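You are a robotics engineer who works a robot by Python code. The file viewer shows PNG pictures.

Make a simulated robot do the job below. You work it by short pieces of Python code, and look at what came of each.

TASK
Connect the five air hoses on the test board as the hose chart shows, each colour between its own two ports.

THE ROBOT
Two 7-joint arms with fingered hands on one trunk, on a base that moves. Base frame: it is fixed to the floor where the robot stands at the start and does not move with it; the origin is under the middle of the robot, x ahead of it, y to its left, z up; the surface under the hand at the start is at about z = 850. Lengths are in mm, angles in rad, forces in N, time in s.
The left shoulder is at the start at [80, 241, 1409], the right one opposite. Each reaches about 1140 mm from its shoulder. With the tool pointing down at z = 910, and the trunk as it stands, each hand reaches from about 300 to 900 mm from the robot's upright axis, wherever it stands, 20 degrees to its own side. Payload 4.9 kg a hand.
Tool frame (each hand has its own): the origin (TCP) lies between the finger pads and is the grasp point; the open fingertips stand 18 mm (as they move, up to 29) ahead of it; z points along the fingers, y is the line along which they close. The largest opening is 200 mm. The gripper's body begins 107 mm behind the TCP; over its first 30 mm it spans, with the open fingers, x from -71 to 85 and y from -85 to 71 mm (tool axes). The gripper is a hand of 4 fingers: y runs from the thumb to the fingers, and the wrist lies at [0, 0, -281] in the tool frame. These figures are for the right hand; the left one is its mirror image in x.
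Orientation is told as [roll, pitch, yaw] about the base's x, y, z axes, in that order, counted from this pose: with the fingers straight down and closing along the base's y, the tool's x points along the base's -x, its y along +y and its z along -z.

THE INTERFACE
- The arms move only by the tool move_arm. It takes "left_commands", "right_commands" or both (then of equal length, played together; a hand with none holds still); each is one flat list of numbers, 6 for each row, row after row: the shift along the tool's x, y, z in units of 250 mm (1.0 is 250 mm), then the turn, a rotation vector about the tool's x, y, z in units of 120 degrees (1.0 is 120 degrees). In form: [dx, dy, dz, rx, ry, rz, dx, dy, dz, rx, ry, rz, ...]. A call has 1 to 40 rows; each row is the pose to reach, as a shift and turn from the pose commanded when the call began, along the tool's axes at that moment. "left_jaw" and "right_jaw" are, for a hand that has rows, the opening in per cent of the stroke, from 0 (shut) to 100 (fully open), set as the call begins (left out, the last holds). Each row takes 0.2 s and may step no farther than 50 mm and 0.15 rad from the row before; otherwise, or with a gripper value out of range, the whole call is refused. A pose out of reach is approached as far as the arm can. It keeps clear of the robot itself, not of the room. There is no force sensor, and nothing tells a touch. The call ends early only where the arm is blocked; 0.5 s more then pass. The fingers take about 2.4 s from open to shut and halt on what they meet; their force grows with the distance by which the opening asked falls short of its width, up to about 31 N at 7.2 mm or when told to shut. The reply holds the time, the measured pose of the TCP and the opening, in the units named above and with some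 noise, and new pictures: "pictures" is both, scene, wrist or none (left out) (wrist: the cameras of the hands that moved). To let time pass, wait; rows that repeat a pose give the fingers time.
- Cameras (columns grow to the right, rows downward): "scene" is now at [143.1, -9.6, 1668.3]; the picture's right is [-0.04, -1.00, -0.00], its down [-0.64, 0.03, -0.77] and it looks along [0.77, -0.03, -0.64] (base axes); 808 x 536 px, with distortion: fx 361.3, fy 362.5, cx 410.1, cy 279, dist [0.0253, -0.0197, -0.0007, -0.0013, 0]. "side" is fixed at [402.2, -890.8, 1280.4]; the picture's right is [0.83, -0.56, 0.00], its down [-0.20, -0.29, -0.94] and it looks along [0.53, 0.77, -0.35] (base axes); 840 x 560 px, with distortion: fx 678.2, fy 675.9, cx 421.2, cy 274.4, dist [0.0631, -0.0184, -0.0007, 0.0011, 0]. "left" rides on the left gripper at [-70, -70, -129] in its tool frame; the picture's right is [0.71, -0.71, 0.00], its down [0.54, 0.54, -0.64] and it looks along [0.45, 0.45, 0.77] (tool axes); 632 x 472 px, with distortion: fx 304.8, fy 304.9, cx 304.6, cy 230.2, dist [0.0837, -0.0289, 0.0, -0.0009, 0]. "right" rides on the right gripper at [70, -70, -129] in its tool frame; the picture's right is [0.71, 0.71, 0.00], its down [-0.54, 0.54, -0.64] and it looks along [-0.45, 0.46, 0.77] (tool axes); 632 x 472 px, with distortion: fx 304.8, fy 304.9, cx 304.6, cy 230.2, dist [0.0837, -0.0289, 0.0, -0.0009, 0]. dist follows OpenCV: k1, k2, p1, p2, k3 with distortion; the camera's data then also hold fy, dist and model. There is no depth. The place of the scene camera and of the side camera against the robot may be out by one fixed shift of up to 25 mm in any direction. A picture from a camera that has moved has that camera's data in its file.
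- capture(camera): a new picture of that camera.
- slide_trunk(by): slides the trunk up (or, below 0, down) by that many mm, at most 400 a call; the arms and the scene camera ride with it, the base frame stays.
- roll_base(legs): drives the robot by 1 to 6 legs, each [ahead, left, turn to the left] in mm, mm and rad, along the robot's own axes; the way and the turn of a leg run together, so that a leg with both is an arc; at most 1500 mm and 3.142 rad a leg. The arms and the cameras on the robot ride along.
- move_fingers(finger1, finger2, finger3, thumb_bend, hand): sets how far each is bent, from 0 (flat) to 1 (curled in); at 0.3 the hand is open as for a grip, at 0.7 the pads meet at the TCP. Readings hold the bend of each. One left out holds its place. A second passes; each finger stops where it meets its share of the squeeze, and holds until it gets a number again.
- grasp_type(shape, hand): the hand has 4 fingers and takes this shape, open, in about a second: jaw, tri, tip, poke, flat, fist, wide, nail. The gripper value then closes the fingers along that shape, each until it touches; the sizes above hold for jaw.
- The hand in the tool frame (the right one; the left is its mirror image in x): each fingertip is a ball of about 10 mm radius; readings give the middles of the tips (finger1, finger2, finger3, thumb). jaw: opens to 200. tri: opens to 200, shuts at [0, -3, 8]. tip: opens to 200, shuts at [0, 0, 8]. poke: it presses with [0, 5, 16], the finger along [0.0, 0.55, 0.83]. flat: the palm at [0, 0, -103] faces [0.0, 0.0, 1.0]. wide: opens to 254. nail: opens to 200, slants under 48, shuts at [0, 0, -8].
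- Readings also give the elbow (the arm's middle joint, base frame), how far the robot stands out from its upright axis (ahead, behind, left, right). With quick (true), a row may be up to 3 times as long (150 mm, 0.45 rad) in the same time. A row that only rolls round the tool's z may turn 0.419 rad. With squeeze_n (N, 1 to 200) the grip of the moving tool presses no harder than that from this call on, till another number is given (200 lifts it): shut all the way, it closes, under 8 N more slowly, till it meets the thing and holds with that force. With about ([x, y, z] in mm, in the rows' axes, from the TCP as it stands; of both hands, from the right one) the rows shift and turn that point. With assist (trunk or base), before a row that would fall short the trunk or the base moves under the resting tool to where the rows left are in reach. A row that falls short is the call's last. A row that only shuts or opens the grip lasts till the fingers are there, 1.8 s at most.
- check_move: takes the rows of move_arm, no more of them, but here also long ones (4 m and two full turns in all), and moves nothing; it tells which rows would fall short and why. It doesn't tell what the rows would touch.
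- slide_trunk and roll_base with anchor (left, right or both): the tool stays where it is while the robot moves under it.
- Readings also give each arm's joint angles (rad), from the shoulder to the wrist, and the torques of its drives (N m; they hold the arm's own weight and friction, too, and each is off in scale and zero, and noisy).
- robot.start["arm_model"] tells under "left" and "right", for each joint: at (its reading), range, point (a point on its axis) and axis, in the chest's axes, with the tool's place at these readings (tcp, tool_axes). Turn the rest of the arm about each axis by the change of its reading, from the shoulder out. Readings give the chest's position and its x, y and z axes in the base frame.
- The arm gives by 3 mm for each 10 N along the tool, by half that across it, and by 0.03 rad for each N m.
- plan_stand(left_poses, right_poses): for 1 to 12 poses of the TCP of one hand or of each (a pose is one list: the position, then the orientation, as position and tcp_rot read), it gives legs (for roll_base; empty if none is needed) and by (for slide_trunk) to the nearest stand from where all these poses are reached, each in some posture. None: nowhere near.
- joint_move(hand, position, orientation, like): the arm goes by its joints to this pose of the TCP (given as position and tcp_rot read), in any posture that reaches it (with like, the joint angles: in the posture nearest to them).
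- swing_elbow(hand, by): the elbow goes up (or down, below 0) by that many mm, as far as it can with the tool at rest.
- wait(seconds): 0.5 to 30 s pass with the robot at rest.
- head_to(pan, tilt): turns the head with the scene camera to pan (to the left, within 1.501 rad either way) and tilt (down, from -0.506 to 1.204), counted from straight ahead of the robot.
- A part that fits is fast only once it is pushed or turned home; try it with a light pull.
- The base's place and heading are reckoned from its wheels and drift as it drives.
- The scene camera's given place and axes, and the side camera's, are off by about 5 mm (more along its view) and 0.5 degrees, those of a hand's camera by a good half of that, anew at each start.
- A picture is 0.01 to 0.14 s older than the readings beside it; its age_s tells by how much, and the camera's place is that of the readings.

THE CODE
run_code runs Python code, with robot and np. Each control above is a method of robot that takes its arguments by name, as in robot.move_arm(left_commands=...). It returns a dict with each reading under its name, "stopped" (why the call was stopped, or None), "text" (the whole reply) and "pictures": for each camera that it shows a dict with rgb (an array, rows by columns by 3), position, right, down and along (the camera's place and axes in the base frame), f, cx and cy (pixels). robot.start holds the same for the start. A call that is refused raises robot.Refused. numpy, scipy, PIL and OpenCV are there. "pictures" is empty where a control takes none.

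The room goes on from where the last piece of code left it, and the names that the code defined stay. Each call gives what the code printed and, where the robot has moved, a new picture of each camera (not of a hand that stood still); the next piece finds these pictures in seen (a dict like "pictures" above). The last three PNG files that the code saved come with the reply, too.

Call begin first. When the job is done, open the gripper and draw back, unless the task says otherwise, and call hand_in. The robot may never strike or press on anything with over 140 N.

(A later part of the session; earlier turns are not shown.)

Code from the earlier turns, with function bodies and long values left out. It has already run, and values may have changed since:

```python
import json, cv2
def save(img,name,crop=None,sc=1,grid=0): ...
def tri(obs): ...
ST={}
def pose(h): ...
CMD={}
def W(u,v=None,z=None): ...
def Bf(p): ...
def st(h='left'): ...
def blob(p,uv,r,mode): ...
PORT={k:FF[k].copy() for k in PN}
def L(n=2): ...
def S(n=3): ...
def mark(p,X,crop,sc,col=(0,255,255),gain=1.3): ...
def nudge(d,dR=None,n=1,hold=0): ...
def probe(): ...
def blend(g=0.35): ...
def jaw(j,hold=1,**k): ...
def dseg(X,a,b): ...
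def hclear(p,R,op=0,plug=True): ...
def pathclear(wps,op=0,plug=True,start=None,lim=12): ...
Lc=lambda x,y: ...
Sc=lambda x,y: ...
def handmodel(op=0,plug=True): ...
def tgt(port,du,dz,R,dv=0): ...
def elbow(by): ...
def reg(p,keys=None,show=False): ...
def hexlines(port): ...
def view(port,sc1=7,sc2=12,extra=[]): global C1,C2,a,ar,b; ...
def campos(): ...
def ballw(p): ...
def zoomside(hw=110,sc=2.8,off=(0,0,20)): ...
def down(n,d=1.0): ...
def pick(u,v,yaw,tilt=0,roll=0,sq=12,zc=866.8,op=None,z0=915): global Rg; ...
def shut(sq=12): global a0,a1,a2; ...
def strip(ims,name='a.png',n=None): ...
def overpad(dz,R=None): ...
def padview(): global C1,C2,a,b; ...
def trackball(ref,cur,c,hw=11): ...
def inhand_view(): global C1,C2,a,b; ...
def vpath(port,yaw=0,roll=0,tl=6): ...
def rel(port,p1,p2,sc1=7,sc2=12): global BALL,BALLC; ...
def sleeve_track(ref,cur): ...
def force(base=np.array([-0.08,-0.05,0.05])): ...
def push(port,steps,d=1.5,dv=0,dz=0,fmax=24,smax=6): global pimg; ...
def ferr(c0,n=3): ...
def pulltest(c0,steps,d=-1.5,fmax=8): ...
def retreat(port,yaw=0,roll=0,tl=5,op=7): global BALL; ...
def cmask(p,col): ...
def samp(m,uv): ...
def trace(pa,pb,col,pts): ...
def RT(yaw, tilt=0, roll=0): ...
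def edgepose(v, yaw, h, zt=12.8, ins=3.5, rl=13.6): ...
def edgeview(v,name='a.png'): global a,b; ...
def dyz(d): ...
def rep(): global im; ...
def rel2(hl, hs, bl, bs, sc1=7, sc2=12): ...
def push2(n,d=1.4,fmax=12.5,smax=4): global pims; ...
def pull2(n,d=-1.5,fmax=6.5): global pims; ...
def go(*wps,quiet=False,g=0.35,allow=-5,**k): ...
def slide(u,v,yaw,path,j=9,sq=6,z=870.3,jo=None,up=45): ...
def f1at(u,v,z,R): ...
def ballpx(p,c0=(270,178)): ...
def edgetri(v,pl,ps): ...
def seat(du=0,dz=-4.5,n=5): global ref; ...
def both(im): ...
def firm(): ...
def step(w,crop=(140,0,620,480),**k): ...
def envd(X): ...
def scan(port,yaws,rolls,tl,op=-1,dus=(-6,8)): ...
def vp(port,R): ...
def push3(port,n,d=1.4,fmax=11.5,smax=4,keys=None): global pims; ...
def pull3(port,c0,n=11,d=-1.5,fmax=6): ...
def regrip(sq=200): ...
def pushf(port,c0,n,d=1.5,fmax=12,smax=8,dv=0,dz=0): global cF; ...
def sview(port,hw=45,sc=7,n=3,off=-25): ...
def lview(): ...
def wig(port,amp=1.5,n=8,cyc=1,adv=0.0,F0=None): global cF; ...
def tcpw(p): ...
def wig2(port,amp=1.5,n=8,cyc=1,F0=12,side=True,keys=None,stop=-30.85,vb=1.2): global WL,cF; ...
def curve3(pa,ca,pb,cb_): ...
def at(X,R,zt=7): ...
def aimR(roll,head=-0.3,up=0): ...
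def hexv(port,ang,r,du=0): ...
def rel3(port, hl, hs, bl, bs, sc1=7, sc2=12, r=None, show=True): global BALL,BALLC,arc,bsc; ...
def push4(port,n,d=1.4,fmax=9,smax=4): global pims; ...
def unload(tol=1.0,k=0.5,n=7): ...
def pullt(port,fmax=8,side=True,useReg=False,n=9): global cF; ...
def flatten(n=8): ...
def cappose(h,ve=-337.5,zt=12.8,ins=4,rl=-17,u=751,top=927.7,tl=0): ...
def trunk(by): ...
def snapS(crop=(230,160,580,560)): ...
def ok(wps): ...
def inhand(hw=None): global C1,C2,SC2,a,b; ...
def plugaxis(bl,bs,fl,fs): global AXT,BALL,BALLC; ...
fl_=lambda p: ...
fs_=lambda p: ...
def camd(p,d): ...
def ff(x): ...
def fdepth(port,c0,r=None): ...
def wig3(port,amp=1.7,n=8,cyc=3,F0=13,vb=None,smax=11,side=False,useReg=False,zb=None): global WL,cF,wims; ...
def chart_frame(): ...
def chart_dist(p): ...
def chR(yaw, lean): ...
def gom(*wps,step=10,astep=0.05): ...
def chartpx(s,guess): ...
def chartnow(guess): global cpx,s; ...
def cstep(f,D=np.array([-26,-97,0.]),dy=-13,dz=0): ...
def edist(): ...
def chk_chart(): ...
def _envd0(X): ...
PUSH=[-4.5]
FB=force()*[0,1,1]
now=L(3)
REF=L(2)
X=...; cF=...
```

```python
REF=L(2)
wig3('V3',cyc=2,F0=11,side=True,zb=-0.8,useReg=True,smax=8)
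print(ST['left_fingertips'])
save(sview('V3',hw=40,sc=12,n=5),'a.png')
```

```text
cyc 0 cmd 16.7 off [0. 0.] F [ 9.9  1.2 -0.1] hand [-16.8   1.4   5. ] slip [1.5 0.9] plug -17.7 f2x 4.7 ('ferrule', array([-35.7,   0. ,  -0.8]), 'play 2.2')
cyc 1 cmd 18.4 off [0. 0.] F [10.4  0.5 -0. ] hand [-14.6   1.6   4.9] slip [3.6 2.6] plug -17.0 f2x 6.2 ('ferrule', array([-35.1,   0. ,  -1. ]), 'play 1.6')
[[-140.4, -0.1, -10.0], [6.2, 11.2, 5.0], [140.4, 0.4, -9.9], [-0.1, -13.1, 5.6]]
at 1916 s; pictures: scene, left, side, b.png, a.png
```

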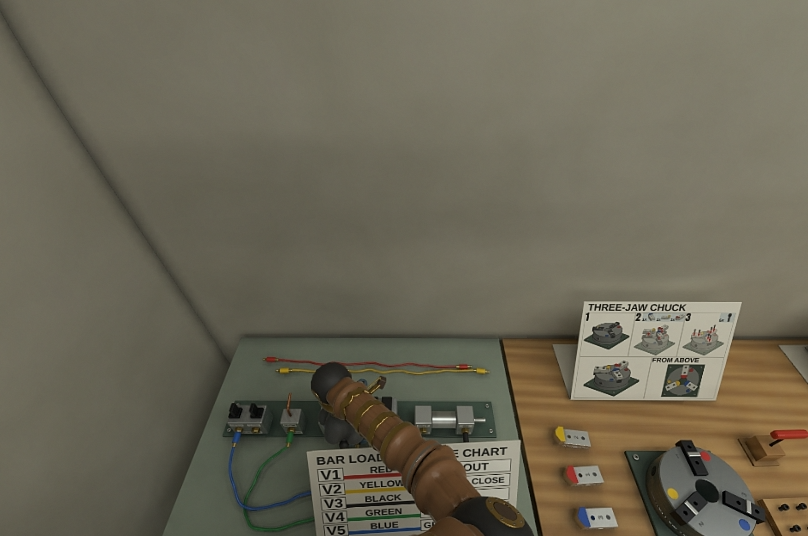

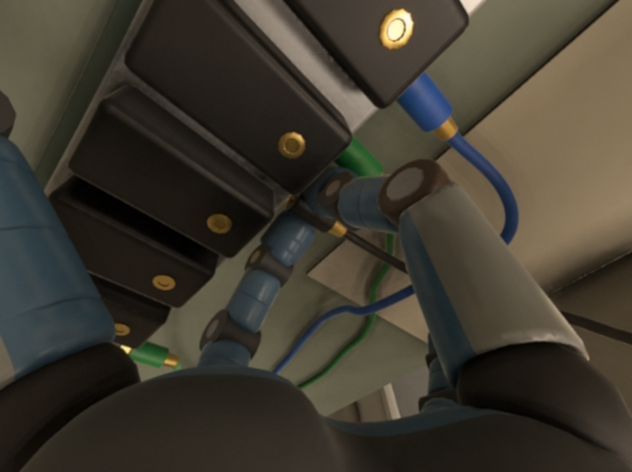

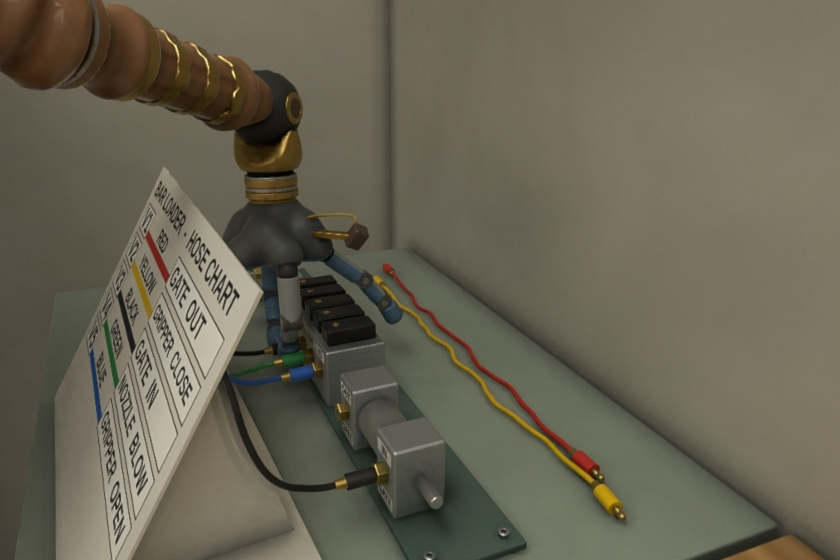

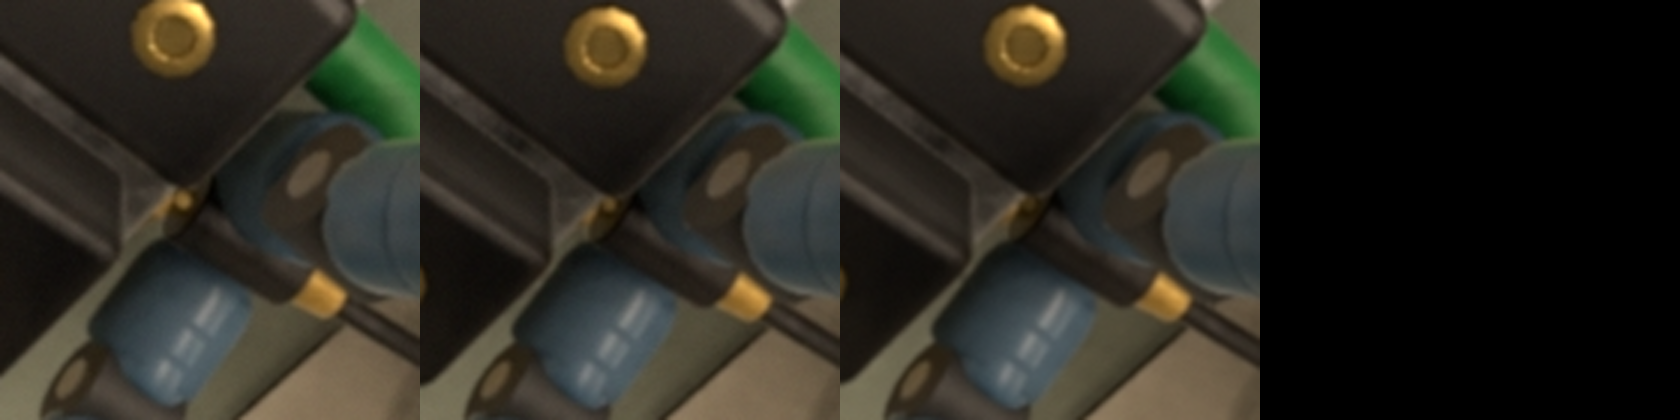

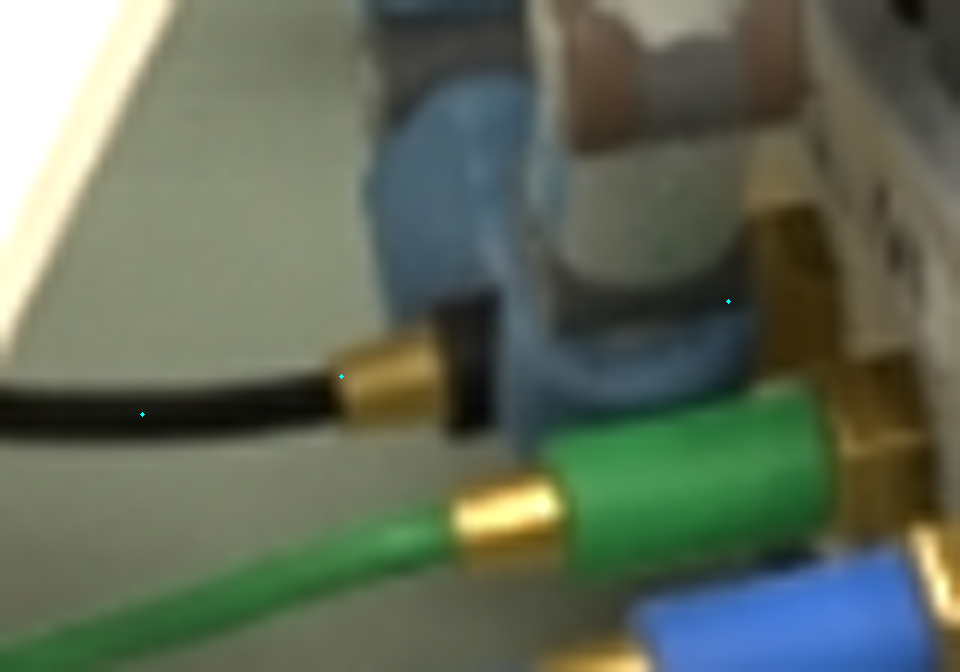

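```python
unload(); blend(0.7); cF,X=fdepth('V3',cF); print(X,tcpw(reg(L(2)))[0]-Bf(PORT['V3']))
jaw(8.2,4); cF,X=fdepth('V3',cF); h=tcpw(reg(L(2)))[0]-Bf(PORT['V3']); print(X,h,force())
save(np.hstack([mark(L(2),[],(250,155,350,265),6,gain=1.7),cv2.resize(sview('V3',hw=40,sc=12,n=5),(943,660))]),'a.png')
```

```text
unloaded [ 0.1  0.3 -0. ] [np.float64(12.515000000000002)]
[-35.3   0.    0.2] [-15.518   2.471   5.1  ]
w 15.8 [0.0, 0.7, 0.03, 0.67] [[-140.4, -0.1, -10.0], [5.0, 13.1, 4.9], [140.4, 0.4, -9.9], [0.1, -16.0, 6.2]]
[-35.6   0.   -0.1] [-15.518   3.071   5.4  ] [-0.3 -0.1  0. ]
at 1919 s; pictures: scene, left, side, a.png
```

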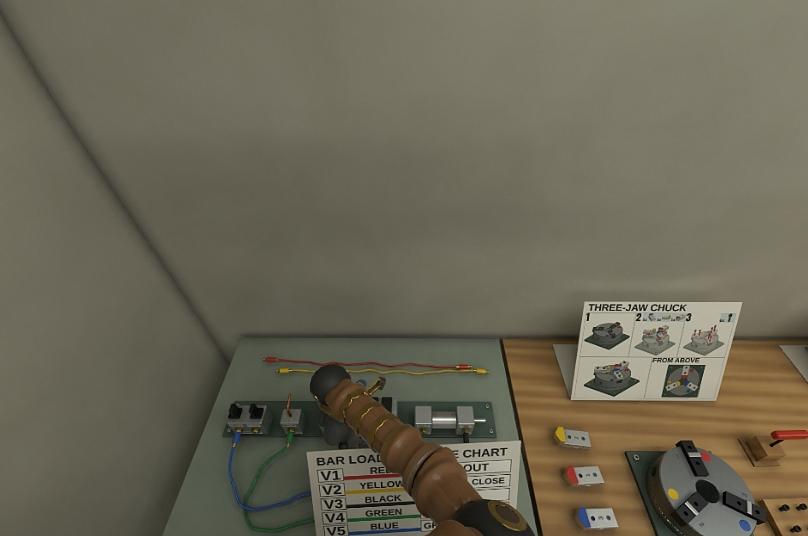

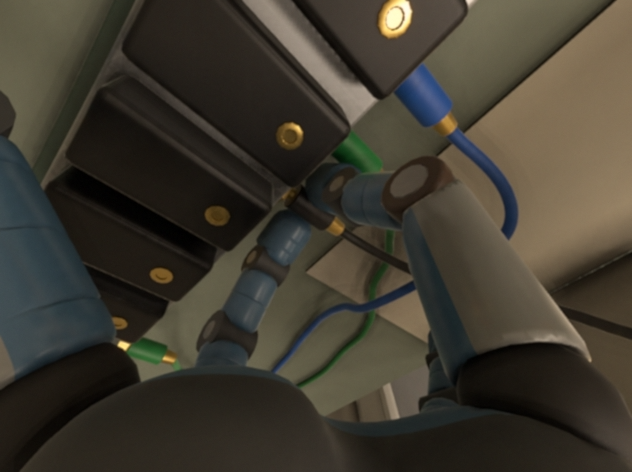

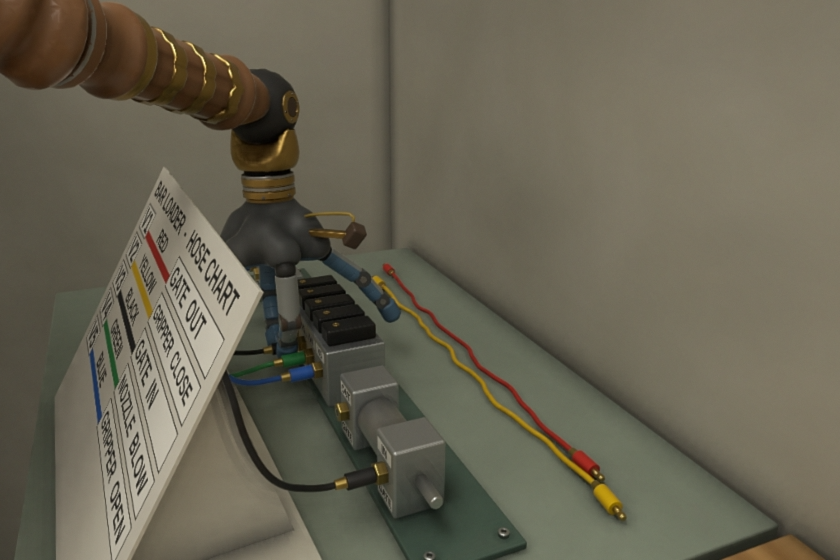

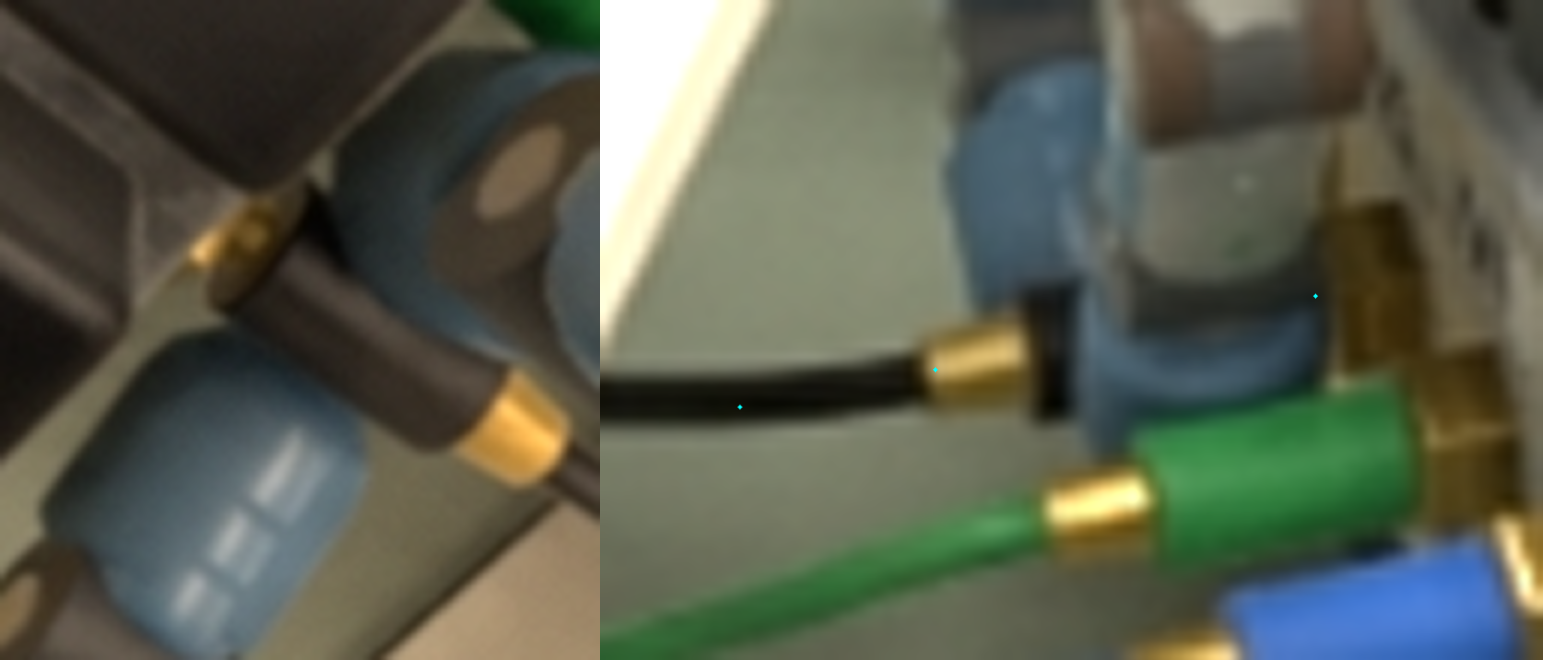

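```python
nudge((0,-1.4,0),hold=1); jaw(9.4,4); cF,X=fdepth('V3',cF); print(X)
nudge((-5.5,0,1.2),n=3,hold=1); cF,X=fdepth('V3',cF); h=tcpw(reg(L(2)))[0]-Bf(PORT['V3']); print(X,h,force(),ST['left_fingertips'])
save(np.hstack([mark(L(2),[],(250,155,350,265),6,gain=1.7),cv2.resize(sview('V3',hw=40,sc=12,n=5),(943,660))]),'a.png')
```

```text
w 18.5 [0.0, 0.7, 0.03, 0.66] [[-140.4, -0.1, -10.0], [5.0, 12.7, 5.1], [140.4, 0.4, -9.9], [0.2, -15.3, 5.7]]
[-35.5   0.   -0.4]
[-35.9   0.    0. ] [-20.018   1.371   6.2  ] [-2.6 -0.9  0. ] [[-140.4, -0.1, -10.0], [3.4, 13.5, 5.1], [140.4, 0.4, -9.9], [0.2, -15.3, 5.7]]
at 1923 s; pictures: scene, left, side, a.png
```

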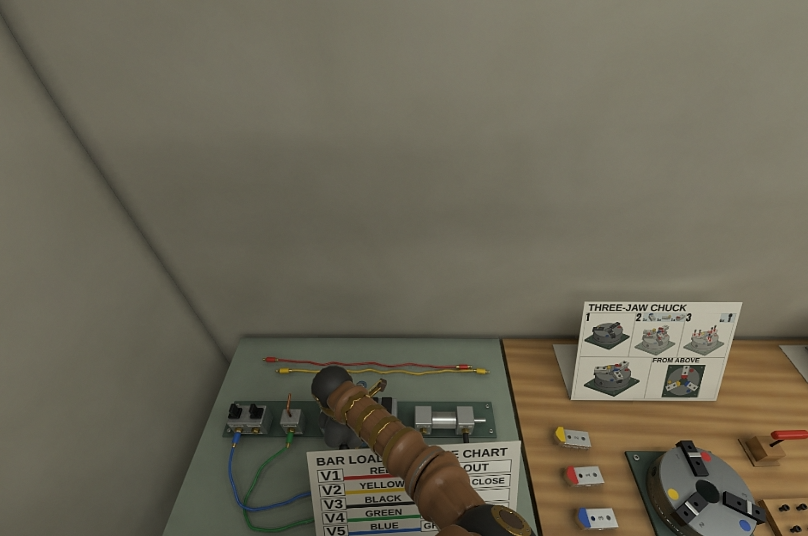

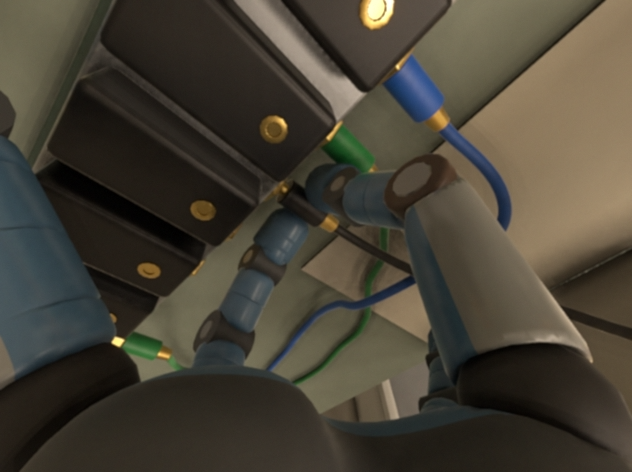

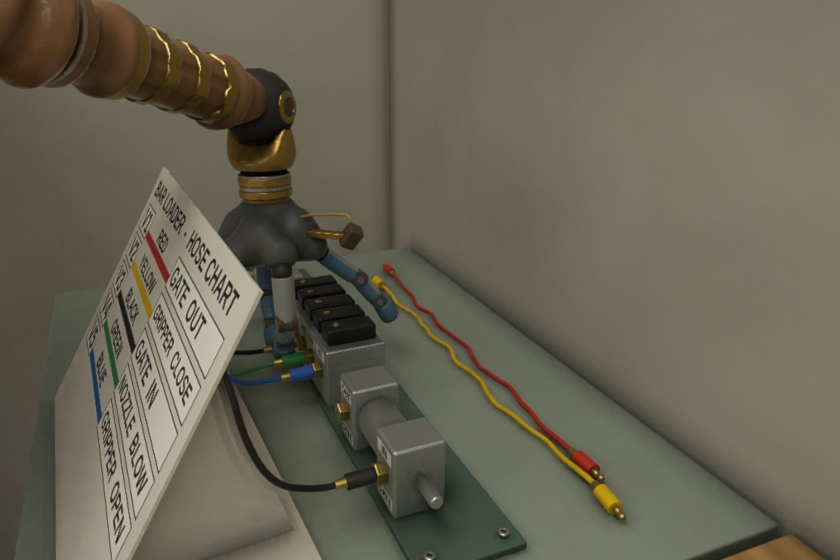

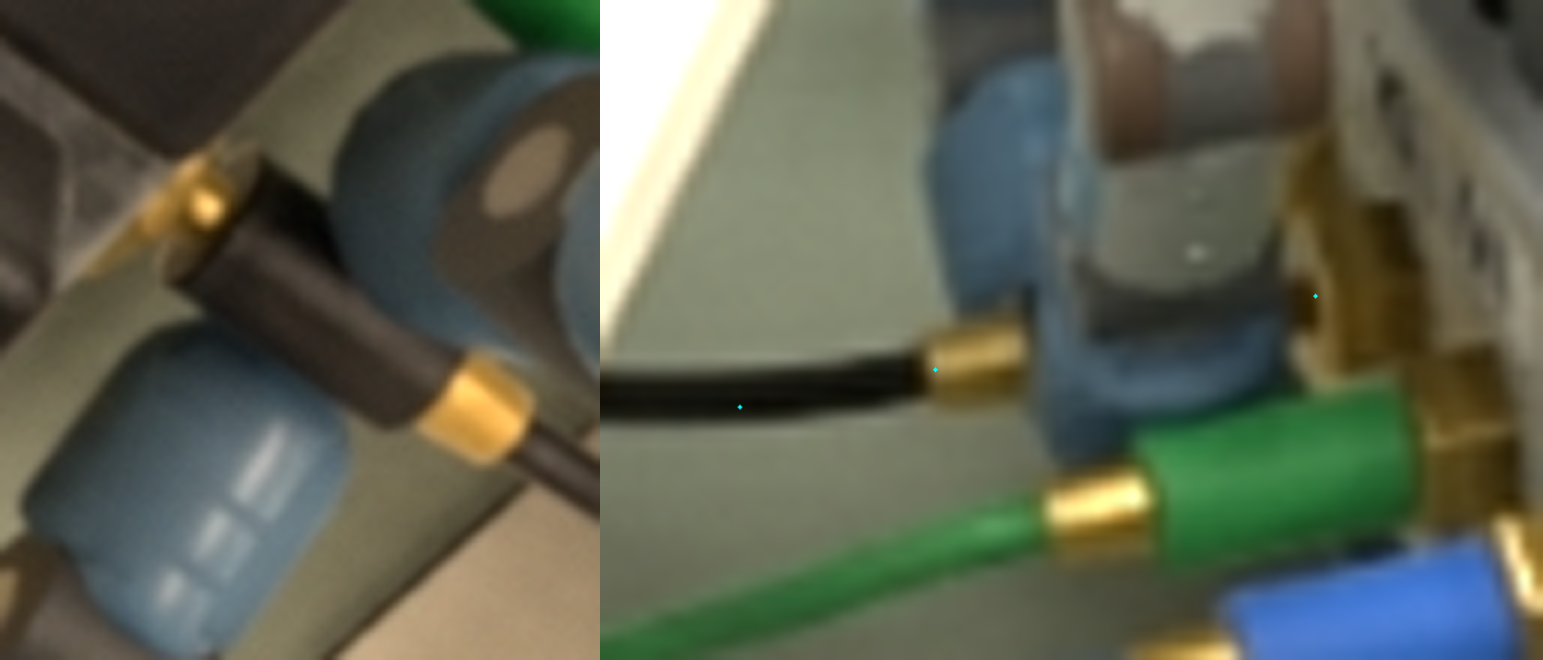

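```python
nudge((-1.0,0,0),hold=1)
jaw(0,4,squeeze_n=200); flatten(); cF,X=fdepth('V3',cF); print(X,force(),tcpw(reg(L(2)))[0]-Bf(PORT['V3']))
unload(); REF=L(2); PUSH=[0]
nudge((3.5,0,0),n=2,hold=1); PUSH[0]+=3.5
wig3('V3',cyc=3,F0=13,side=True,zb=-0.8,useReg=True,smax=9)
print(ST['left_fingertips'])
save(sview('V3',hw=40,sc=12,n=5),'a.png')
```

```text
w 18.3 [0.22, 0.71, 0.24, 0.67] [[-121.1, -0.1, 3.3], [4.1, 11.2, 3.5], [118.2, -0.6, 4.6], [-0.1, -12.5, 5.2]]
[0.06, 0.71, 0.05, 0.67] [[-140.2, -0.5, -9.2], [2.7, 11.2, 4.1], [139.5, 0.3, -10.2], [-0.1, -12.5, 5.2]]
[-36.6   0.   -0.2] [-2.2 -0.  -0. ] [-21.418   1.471   6.4  ]
unloaded [ 0.6  0.3 -0. ] [np.float64(13.615000000000002)]
cyc 0 cmd 8.7 off [0. 0.] F [11.6  2.4 -0.2] hand [-18.5   0.9   6.6] slip [2.6 2. ] plug -20.3 f2x 6.2 ('ferrule', array([-35.4,   0. ,  -0.7]), 'play 2.4')
cyc 1 cmd 9.4 off [ 0.  -0.1] F [12.7  2.9 -0.2] hand [-16.9   0.9   6.7] slip [4.1 2.9] plug -19.6 f2x 6.9 ('ferrule', array([-34.8,   0. ,  -1.1]), 'play 1.9')
cyc 2 cmd 9.8 off [0.  0.2] F [12.8  2.6 -0.2] hand [-15.9   0.8   6.9] slip [5.2 3.4] plug -19.2 f2x 7.8 ('ferrule', array([-34.4,   0. ,  -1.2]), 'play 1.7')
[[-140.2, -0.5, -9.2], [6.9, 10.1, 2.4], [139.5, 0.3, -10.2], [0.5, -13.3, 5.5]]
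at 1943 s; pictures: scene, left, side, b.png, a.png
```

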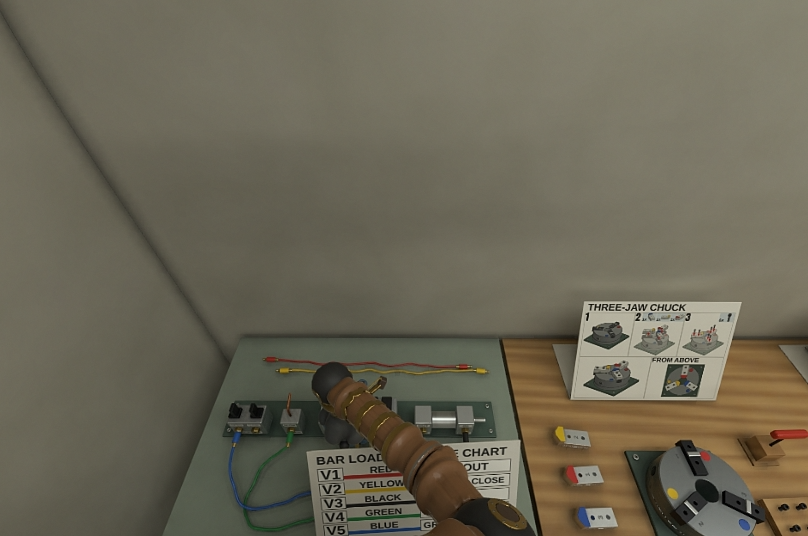

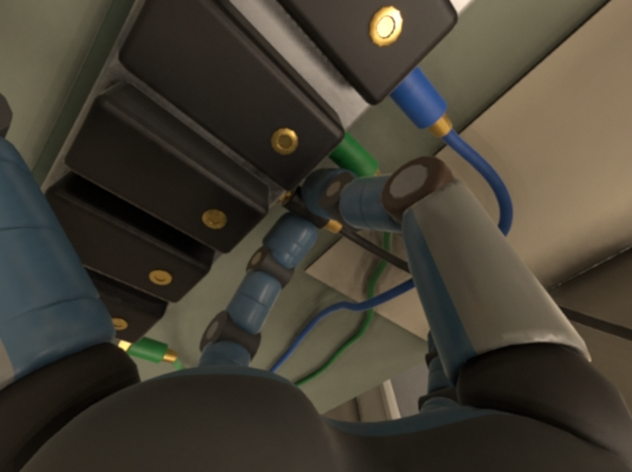

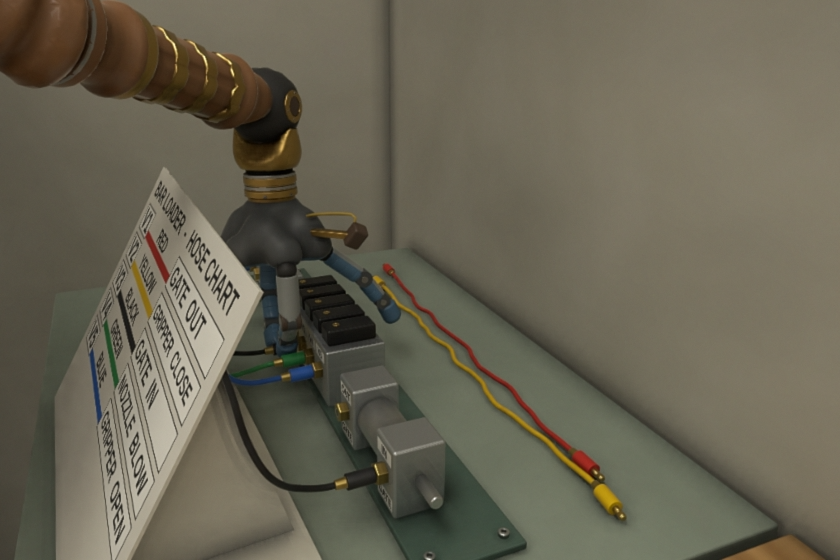

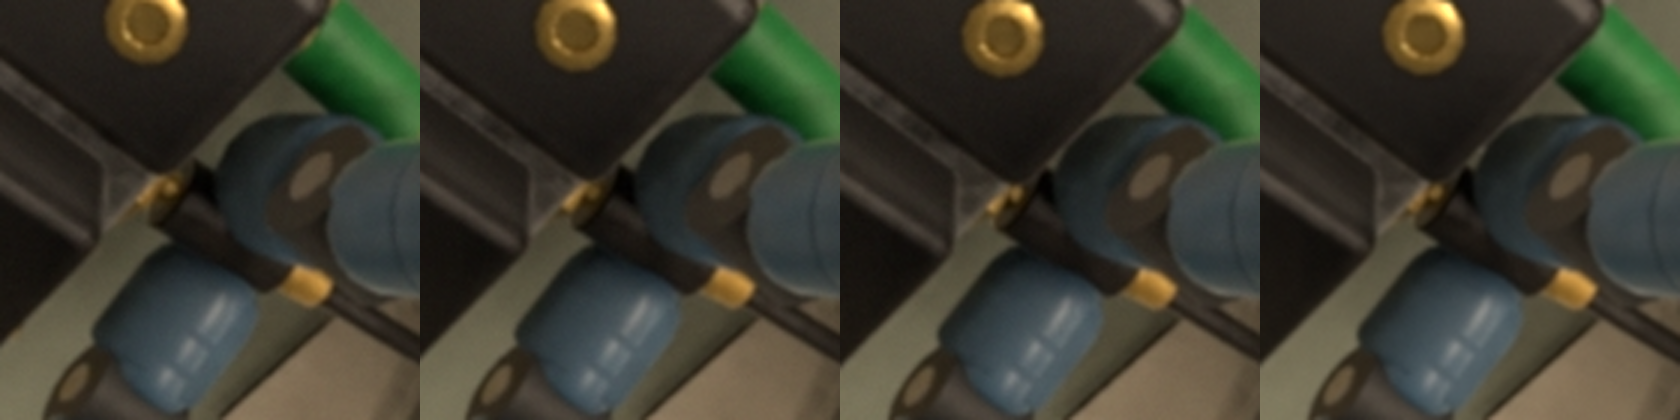

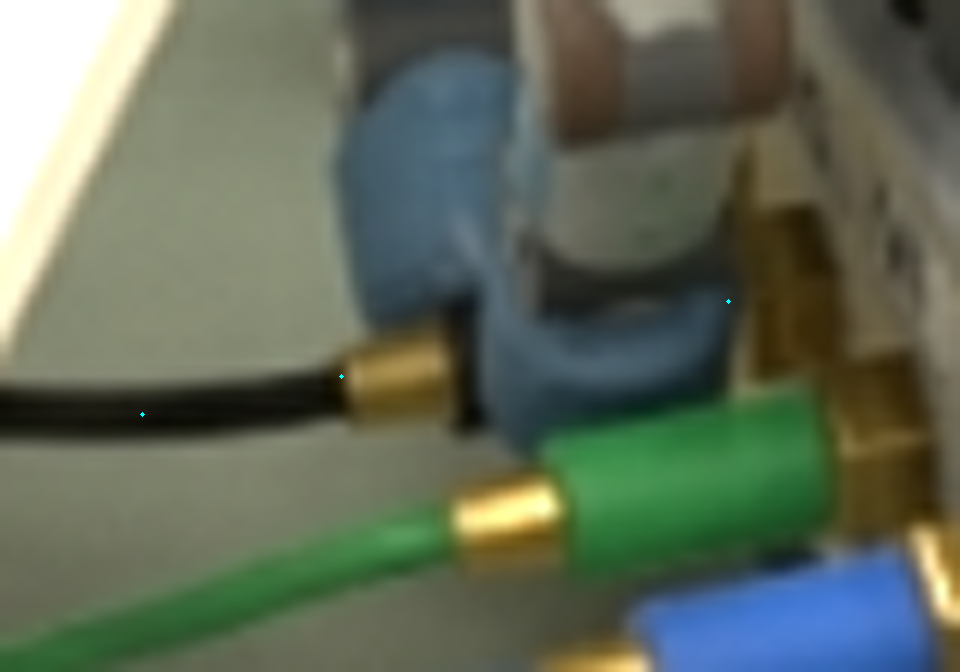

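```python
def ferr3(port,cl=(332,226)):
    global cF,cL
    a_=reg(L(2)) if port[0]=='V' else L(2); cL=blob(a_,cl,9,'brass'); b_=S(3); cF=blob(b_,cF,5,'brass')
    X,e=tri([(a_,cL),(b_,cF)]); return (Bf(X)-Bf(PORT[port])).round(1),np.round(e,1),cL.round(1)
print(ferr3('V3'),force())
a_=reg(L(3)); save(mark(a_,[PORT['V3']+W(d,0,0) for d in (0,-5,-10,-20,-30,-35,-40,-50)],(265,165,365,255),9,gain=1.8),'a.png')
```

```text
(array([-35.4,  -3.1,   0.8]), array([0.8, 0.8]), array([334. , 225.6])) [11.6  2.8 -0.2]
at 1943 s; pictures: a.png
```

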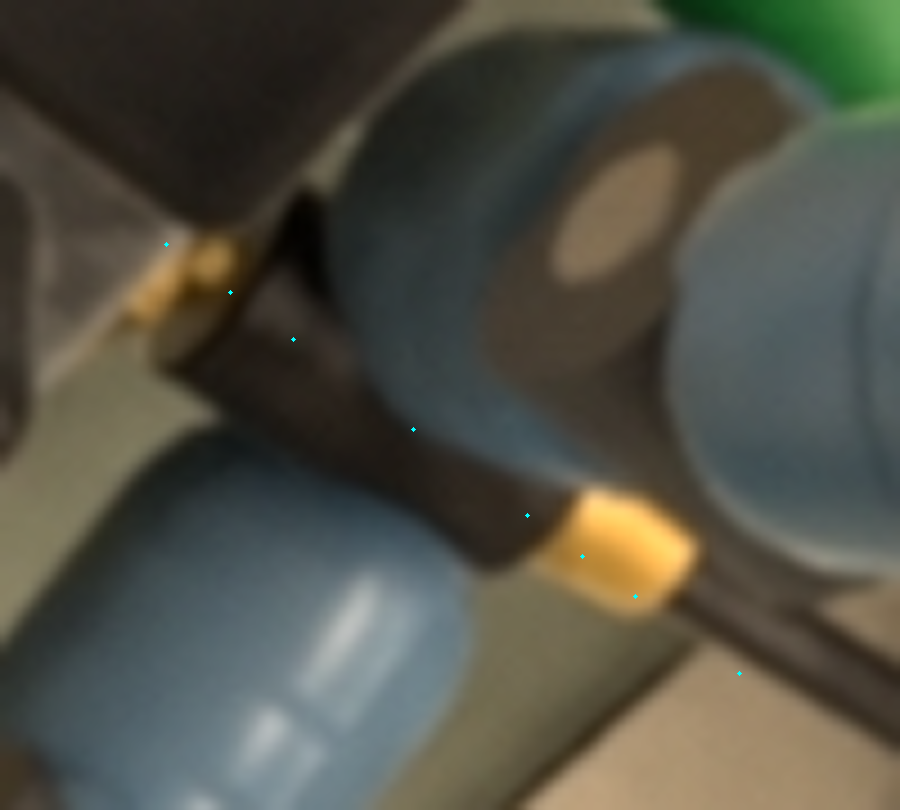

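```python
def wig4(port,amp=1.6,n=8,cyc=3,F0=13,smax=10,vz=(0,0.4),k=0.7):
    global wims,WL
    wims=[]; prev=np.zeros(2); off=np.zeros(2)
    for c in range(cyc):
        fs=[];sls=[];Xs=[];hs=[]
        for i in range(n):
            p=amp*np.array([np.cos(2*np.pi*i/n),np.sin(2*np.pi*i/n)])+off
            du=float(np.clip((F0-force()[0])*0.35,-0.7,1.2))
            nudge((du,*(p-prev)),hold=1); prev=p; PUSH[0]+=du; f=force(); fs.append(f)
            X,e,cl=ferr3(port,cL); Xs.append(X); WL=L(1); sl=sleeve_track(REF,WL); sls.append(sl)
            hs.append((tcpw(reg(WL))[0] if port[0]=='V' else Bf(pose('left')[0]))-Bf(PORT[port]))
            if np.linalg.norm(sl)>smax or np.linalg.norm(f)>21:
                print('halt',f,sl); nudge((-3,*(off-prev)),hold=1); PUSH[0]-=3; wims.append(L(1)); strip(wims,'b.png',4); return
        Xm=np.mean(Xs,0); wims.append(WL)
        print('cyc',c,'cmd %.1f'%PUSH[0],'off',off.round(1),'F',np.mean(fs,0).round(1),'hand',np.mean(hs,0).round(1),'slip',np.mean(sls,0).round(1),'f2',ST['left_fingertips'][1],'ferrule',Xm.round(1),'play',np.ptp(np.array(Xs),axis=0).round(1),'side',fdepth(port,cF)[1])
        off=off+np.clip((np.array(vz)-Xm[1:])*k,-1,1)
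    nudge((0,*(off-prev)),hold=1); wims.append(L(2)); strip(wims,'b.png',4)
nudge((-3,0,0),hold=1); PUSH[0]-=3
nudge((0,2.0,0),dR=(0,0,np.radians(3)),n=3,hold=1); print(ferr3('V3',cL),force()); st()
```

```text
(array([-35.5,  -1.3,   1.2]), array([0.7, 0.7]), array([333.8, 224.9])) [ 6.7  4.3 -0.3]
uvz [703.7 -33.9 902.4] rpy [-3.9 -0.1 -5.1] q [-1.33  0.93  2.13  1.78 -0.74 -1.33  0.7 ] elb [ 404. -260. 1331.] {'fore': 48, 'upper': 235, 'wrist': 53, 'palm': 54, 'cam': 150} t 1944.0
at 1944 s; pictures: scene, left, side
```

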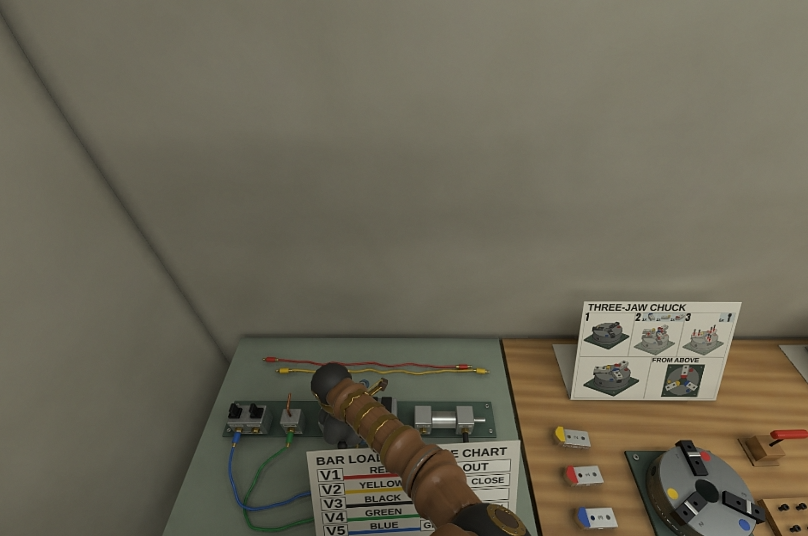

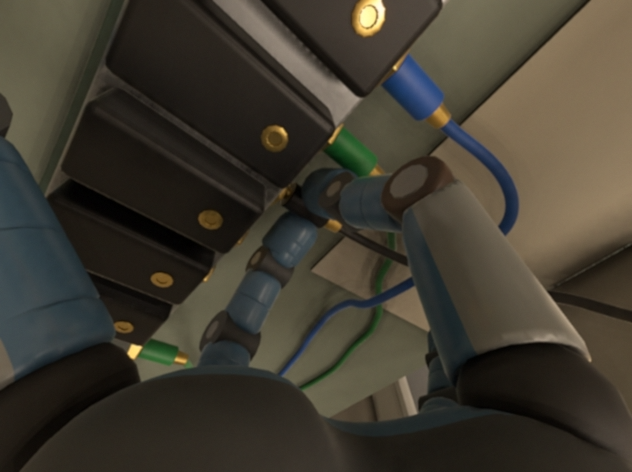

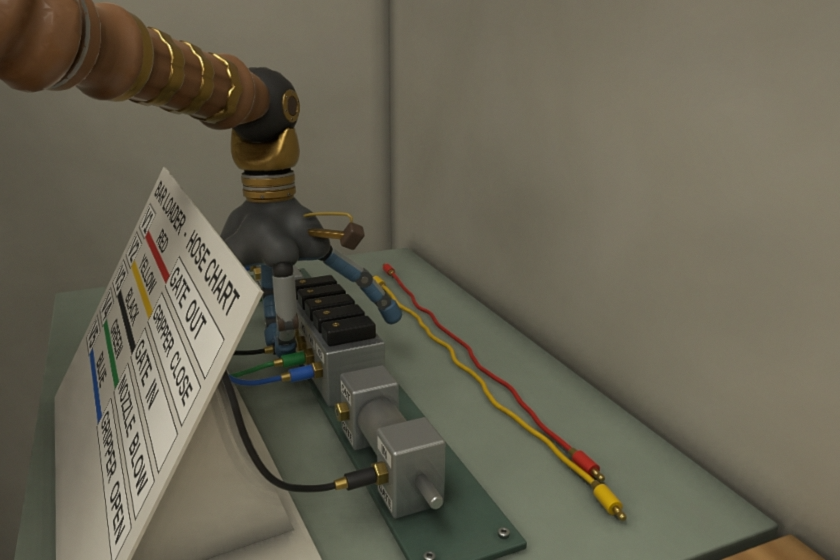

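```python
nudge((2.5,0.3,-0.6),hold=1); PUSH[0]+=2.5
wig4('V3',cyc=3,vz=(-0.3,0.0),smax=11)
save(sview('V3',hw=40,sc=12,n=5),'a.png')
```

```text
cyc 0 cmd 13.4 off [0. 0.] F [11.6  5.  -0.4] hand [-13.3   2.    7. ] slip [7.  3.3] f2 [8.6, 10.3, 3.2] ferrule [-33.4  -1.5   1.2] play [3.4 1.4 2. ] side [-31.2   0.   -0.9]
cyc 1 cmd 14.7 off [ 0.8 -0.8] F [12.9  5.9 -0.5] hand [-11.1   3.    6.7] slip [8.3 3.2] f2 [8.0, 9.7, 3.1] ferrule [-31.3  -1.    1.1] play [0.3 0.4 0.7] side [-30.6   0.   -0.3]
cyc 2 cmd 14.2 off [ 1.3 -1.6] F [13.1  6.4 -0.5] hand [-11.    3.3   6.3] slip [8.7 3.2] f2 [7.8, 8.9, 2.1] ferrule [-31.3  -0.9   0.8] play [0.3 0.2 1. ] side [-30.9   0.   -0.7]
at 1957 s; pictures: scene, left, side, b.png, a.png
```

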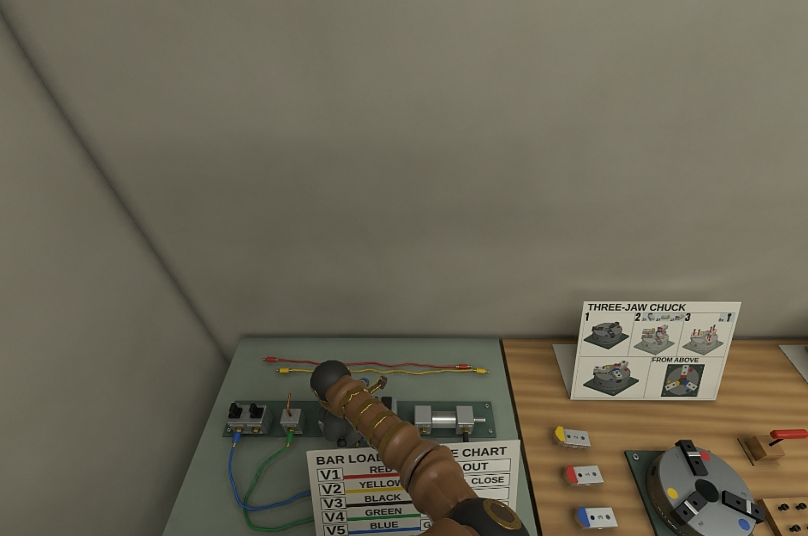

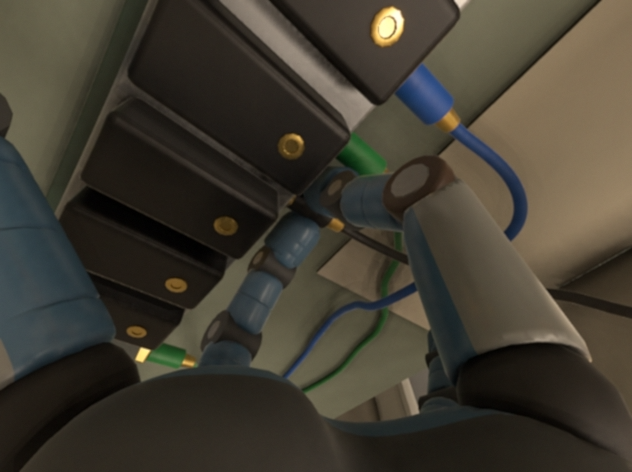

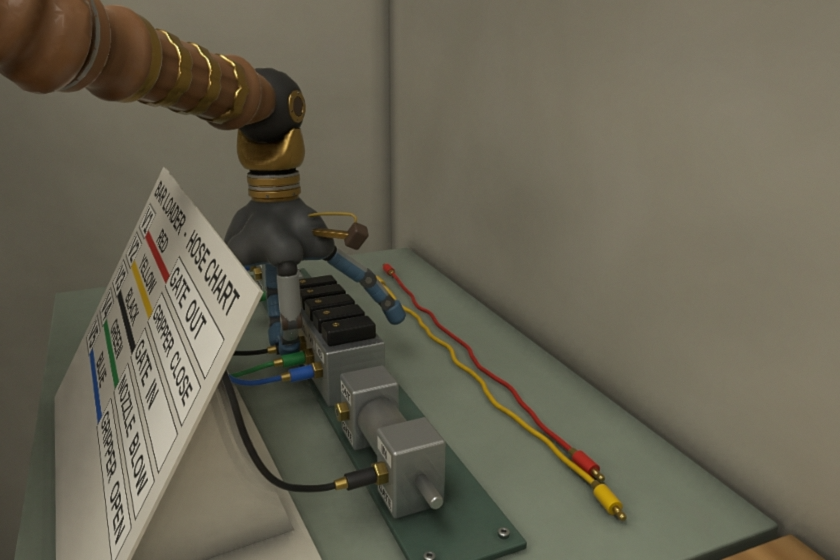

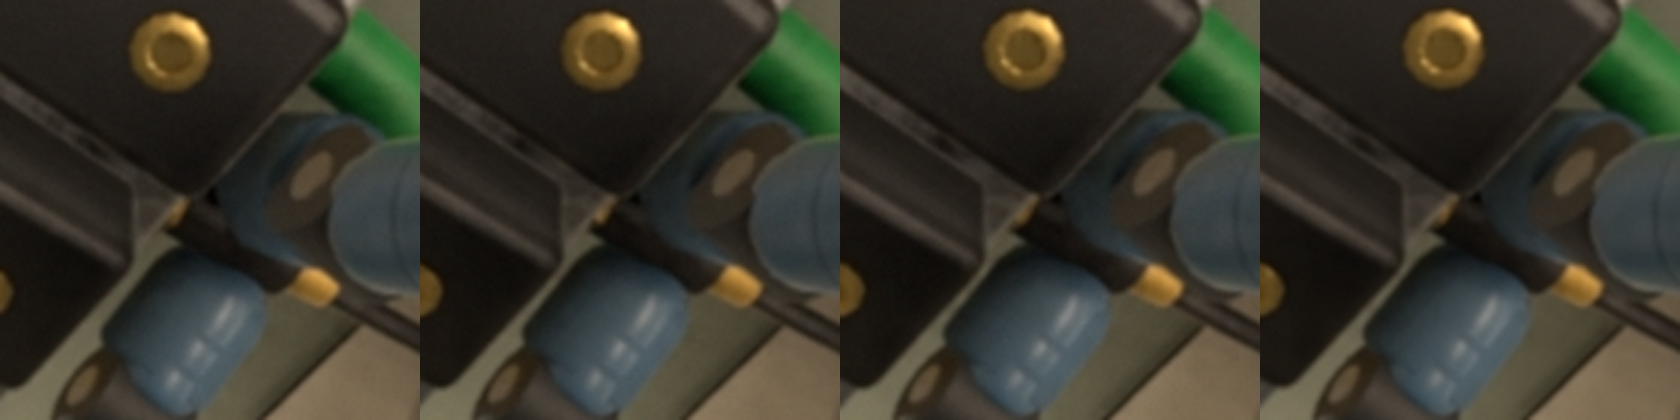

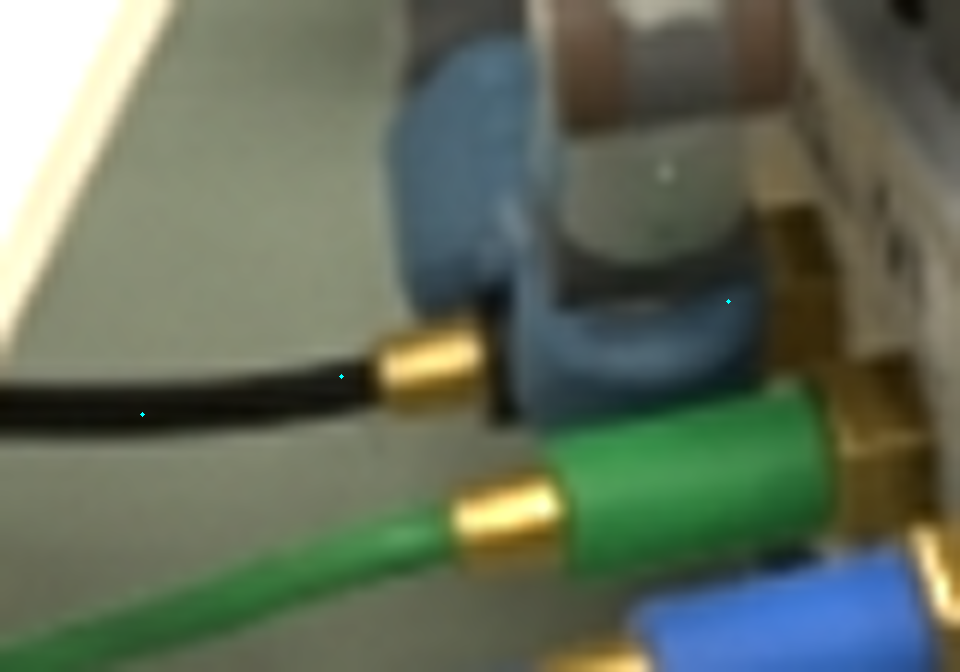

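```python
unload(n=10); print(fdepth('V3',cF))
pullt('V3',7.5,side=True,useReg=True)
unload(); print(fdepth('V3',cF),ST['left_fingertips'])
```

```text
unloaded [-0.9  0.9 -0.1] [np.float64(7.3199999999999985)]
(array([271.54, 349.25]), array([-30.8,  -0. ,  -1.2]))
cmd 5.9 F [-4.2  0.4 -0.1] [-30.7   0.   -1.2] hand [-12.7   2.8   6.2] slip [7.2  2.88]
cmd 4.5 F [-7.9 -1.8  0. ] [-31.1   0.   -1.4] hand [-13.3   3.    6.1] slip [6.56 2.71]
unloaded [ 0.3  0.5 -0. ] [np.float64(9.119999999999997)]
(array([271.36, 349.48]), array([-31. ,   0. ,  -1.4])) [[-140.2, -0.5, -9.2], [7.0, 9.3, 3.0], [139.5, 0.3, -10.2], [-0.1, -14.3, 4.8]]
at 1961 s; pictures: scene, side
```

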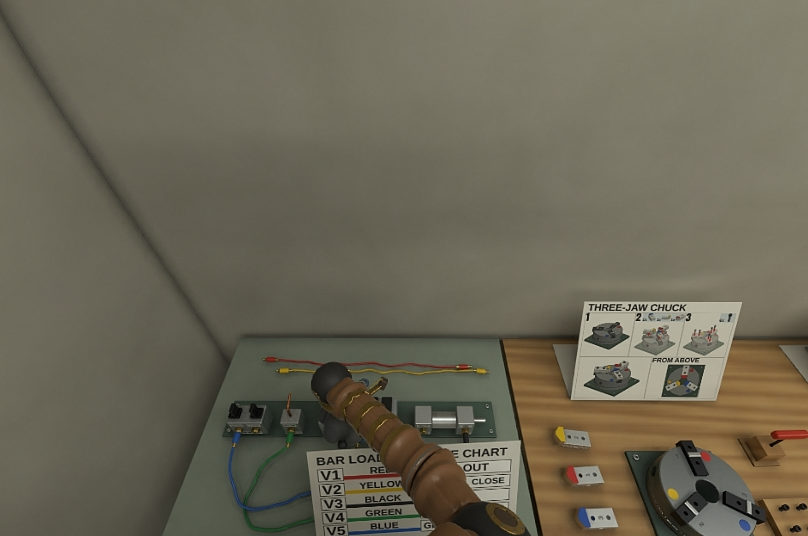

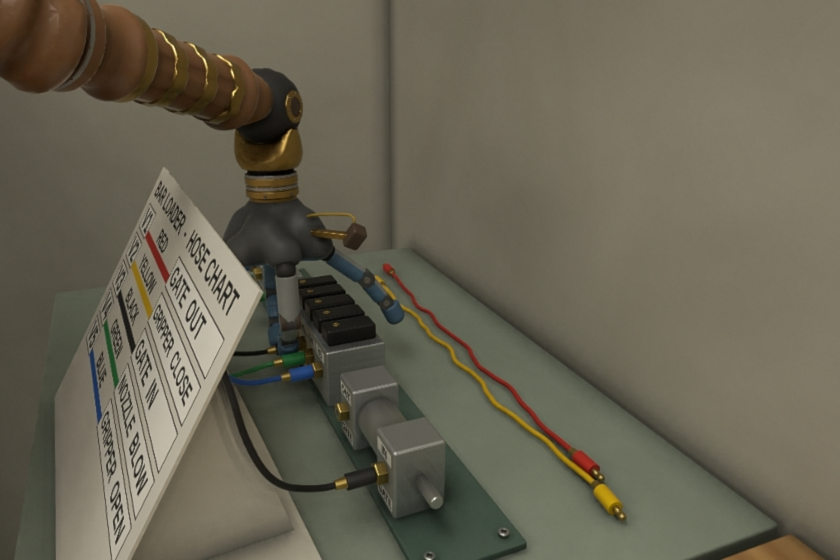

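```python
jaw(9.5,6); blend(0.7); print(force(),tcpw(reg(L(2)))[0]-Bf(PORT['V3']))
p=Bf(CMD['left'][0]); Rn=CMD['left'][1]; upv=-Bf(Rn[:,2])
for d in (4,8):
    nudge(upv*4+[-1,0,0],n=2,hold=1); print(force(),fdepth('V3',cF),ST['left_fingertips'][1::2])
strip([L(1)])
```

```text
w 19.8 [0.06, 0.71, 0.05, 0.66] [[-140.2, -0.5, -9.2], [6.2, 9.8, 2.8], [139.5, 0.3, -10.2], [-0.3, -15.7, 6.1]]
[ 0.8  0.6 -0. ] [-12.218   3.171   5.9  ]
[-0.4  0.3 -0. ] (array([271.29, 348.57]), array([-31. ,   0. ,  -0.2])) [[5.8, 10.5, 4.3], [-0.4, -14.2, 6.2]]
[-1.3  0.1 -0. ] (array([271.15, 348.84]), array([-31.2,   0. ,  -0.5])) [[6.1, 8.9, 2.9], [-0.1, -12.0, 4.6]]
at 1965 s; pictures: scene, left, side, a.png
```

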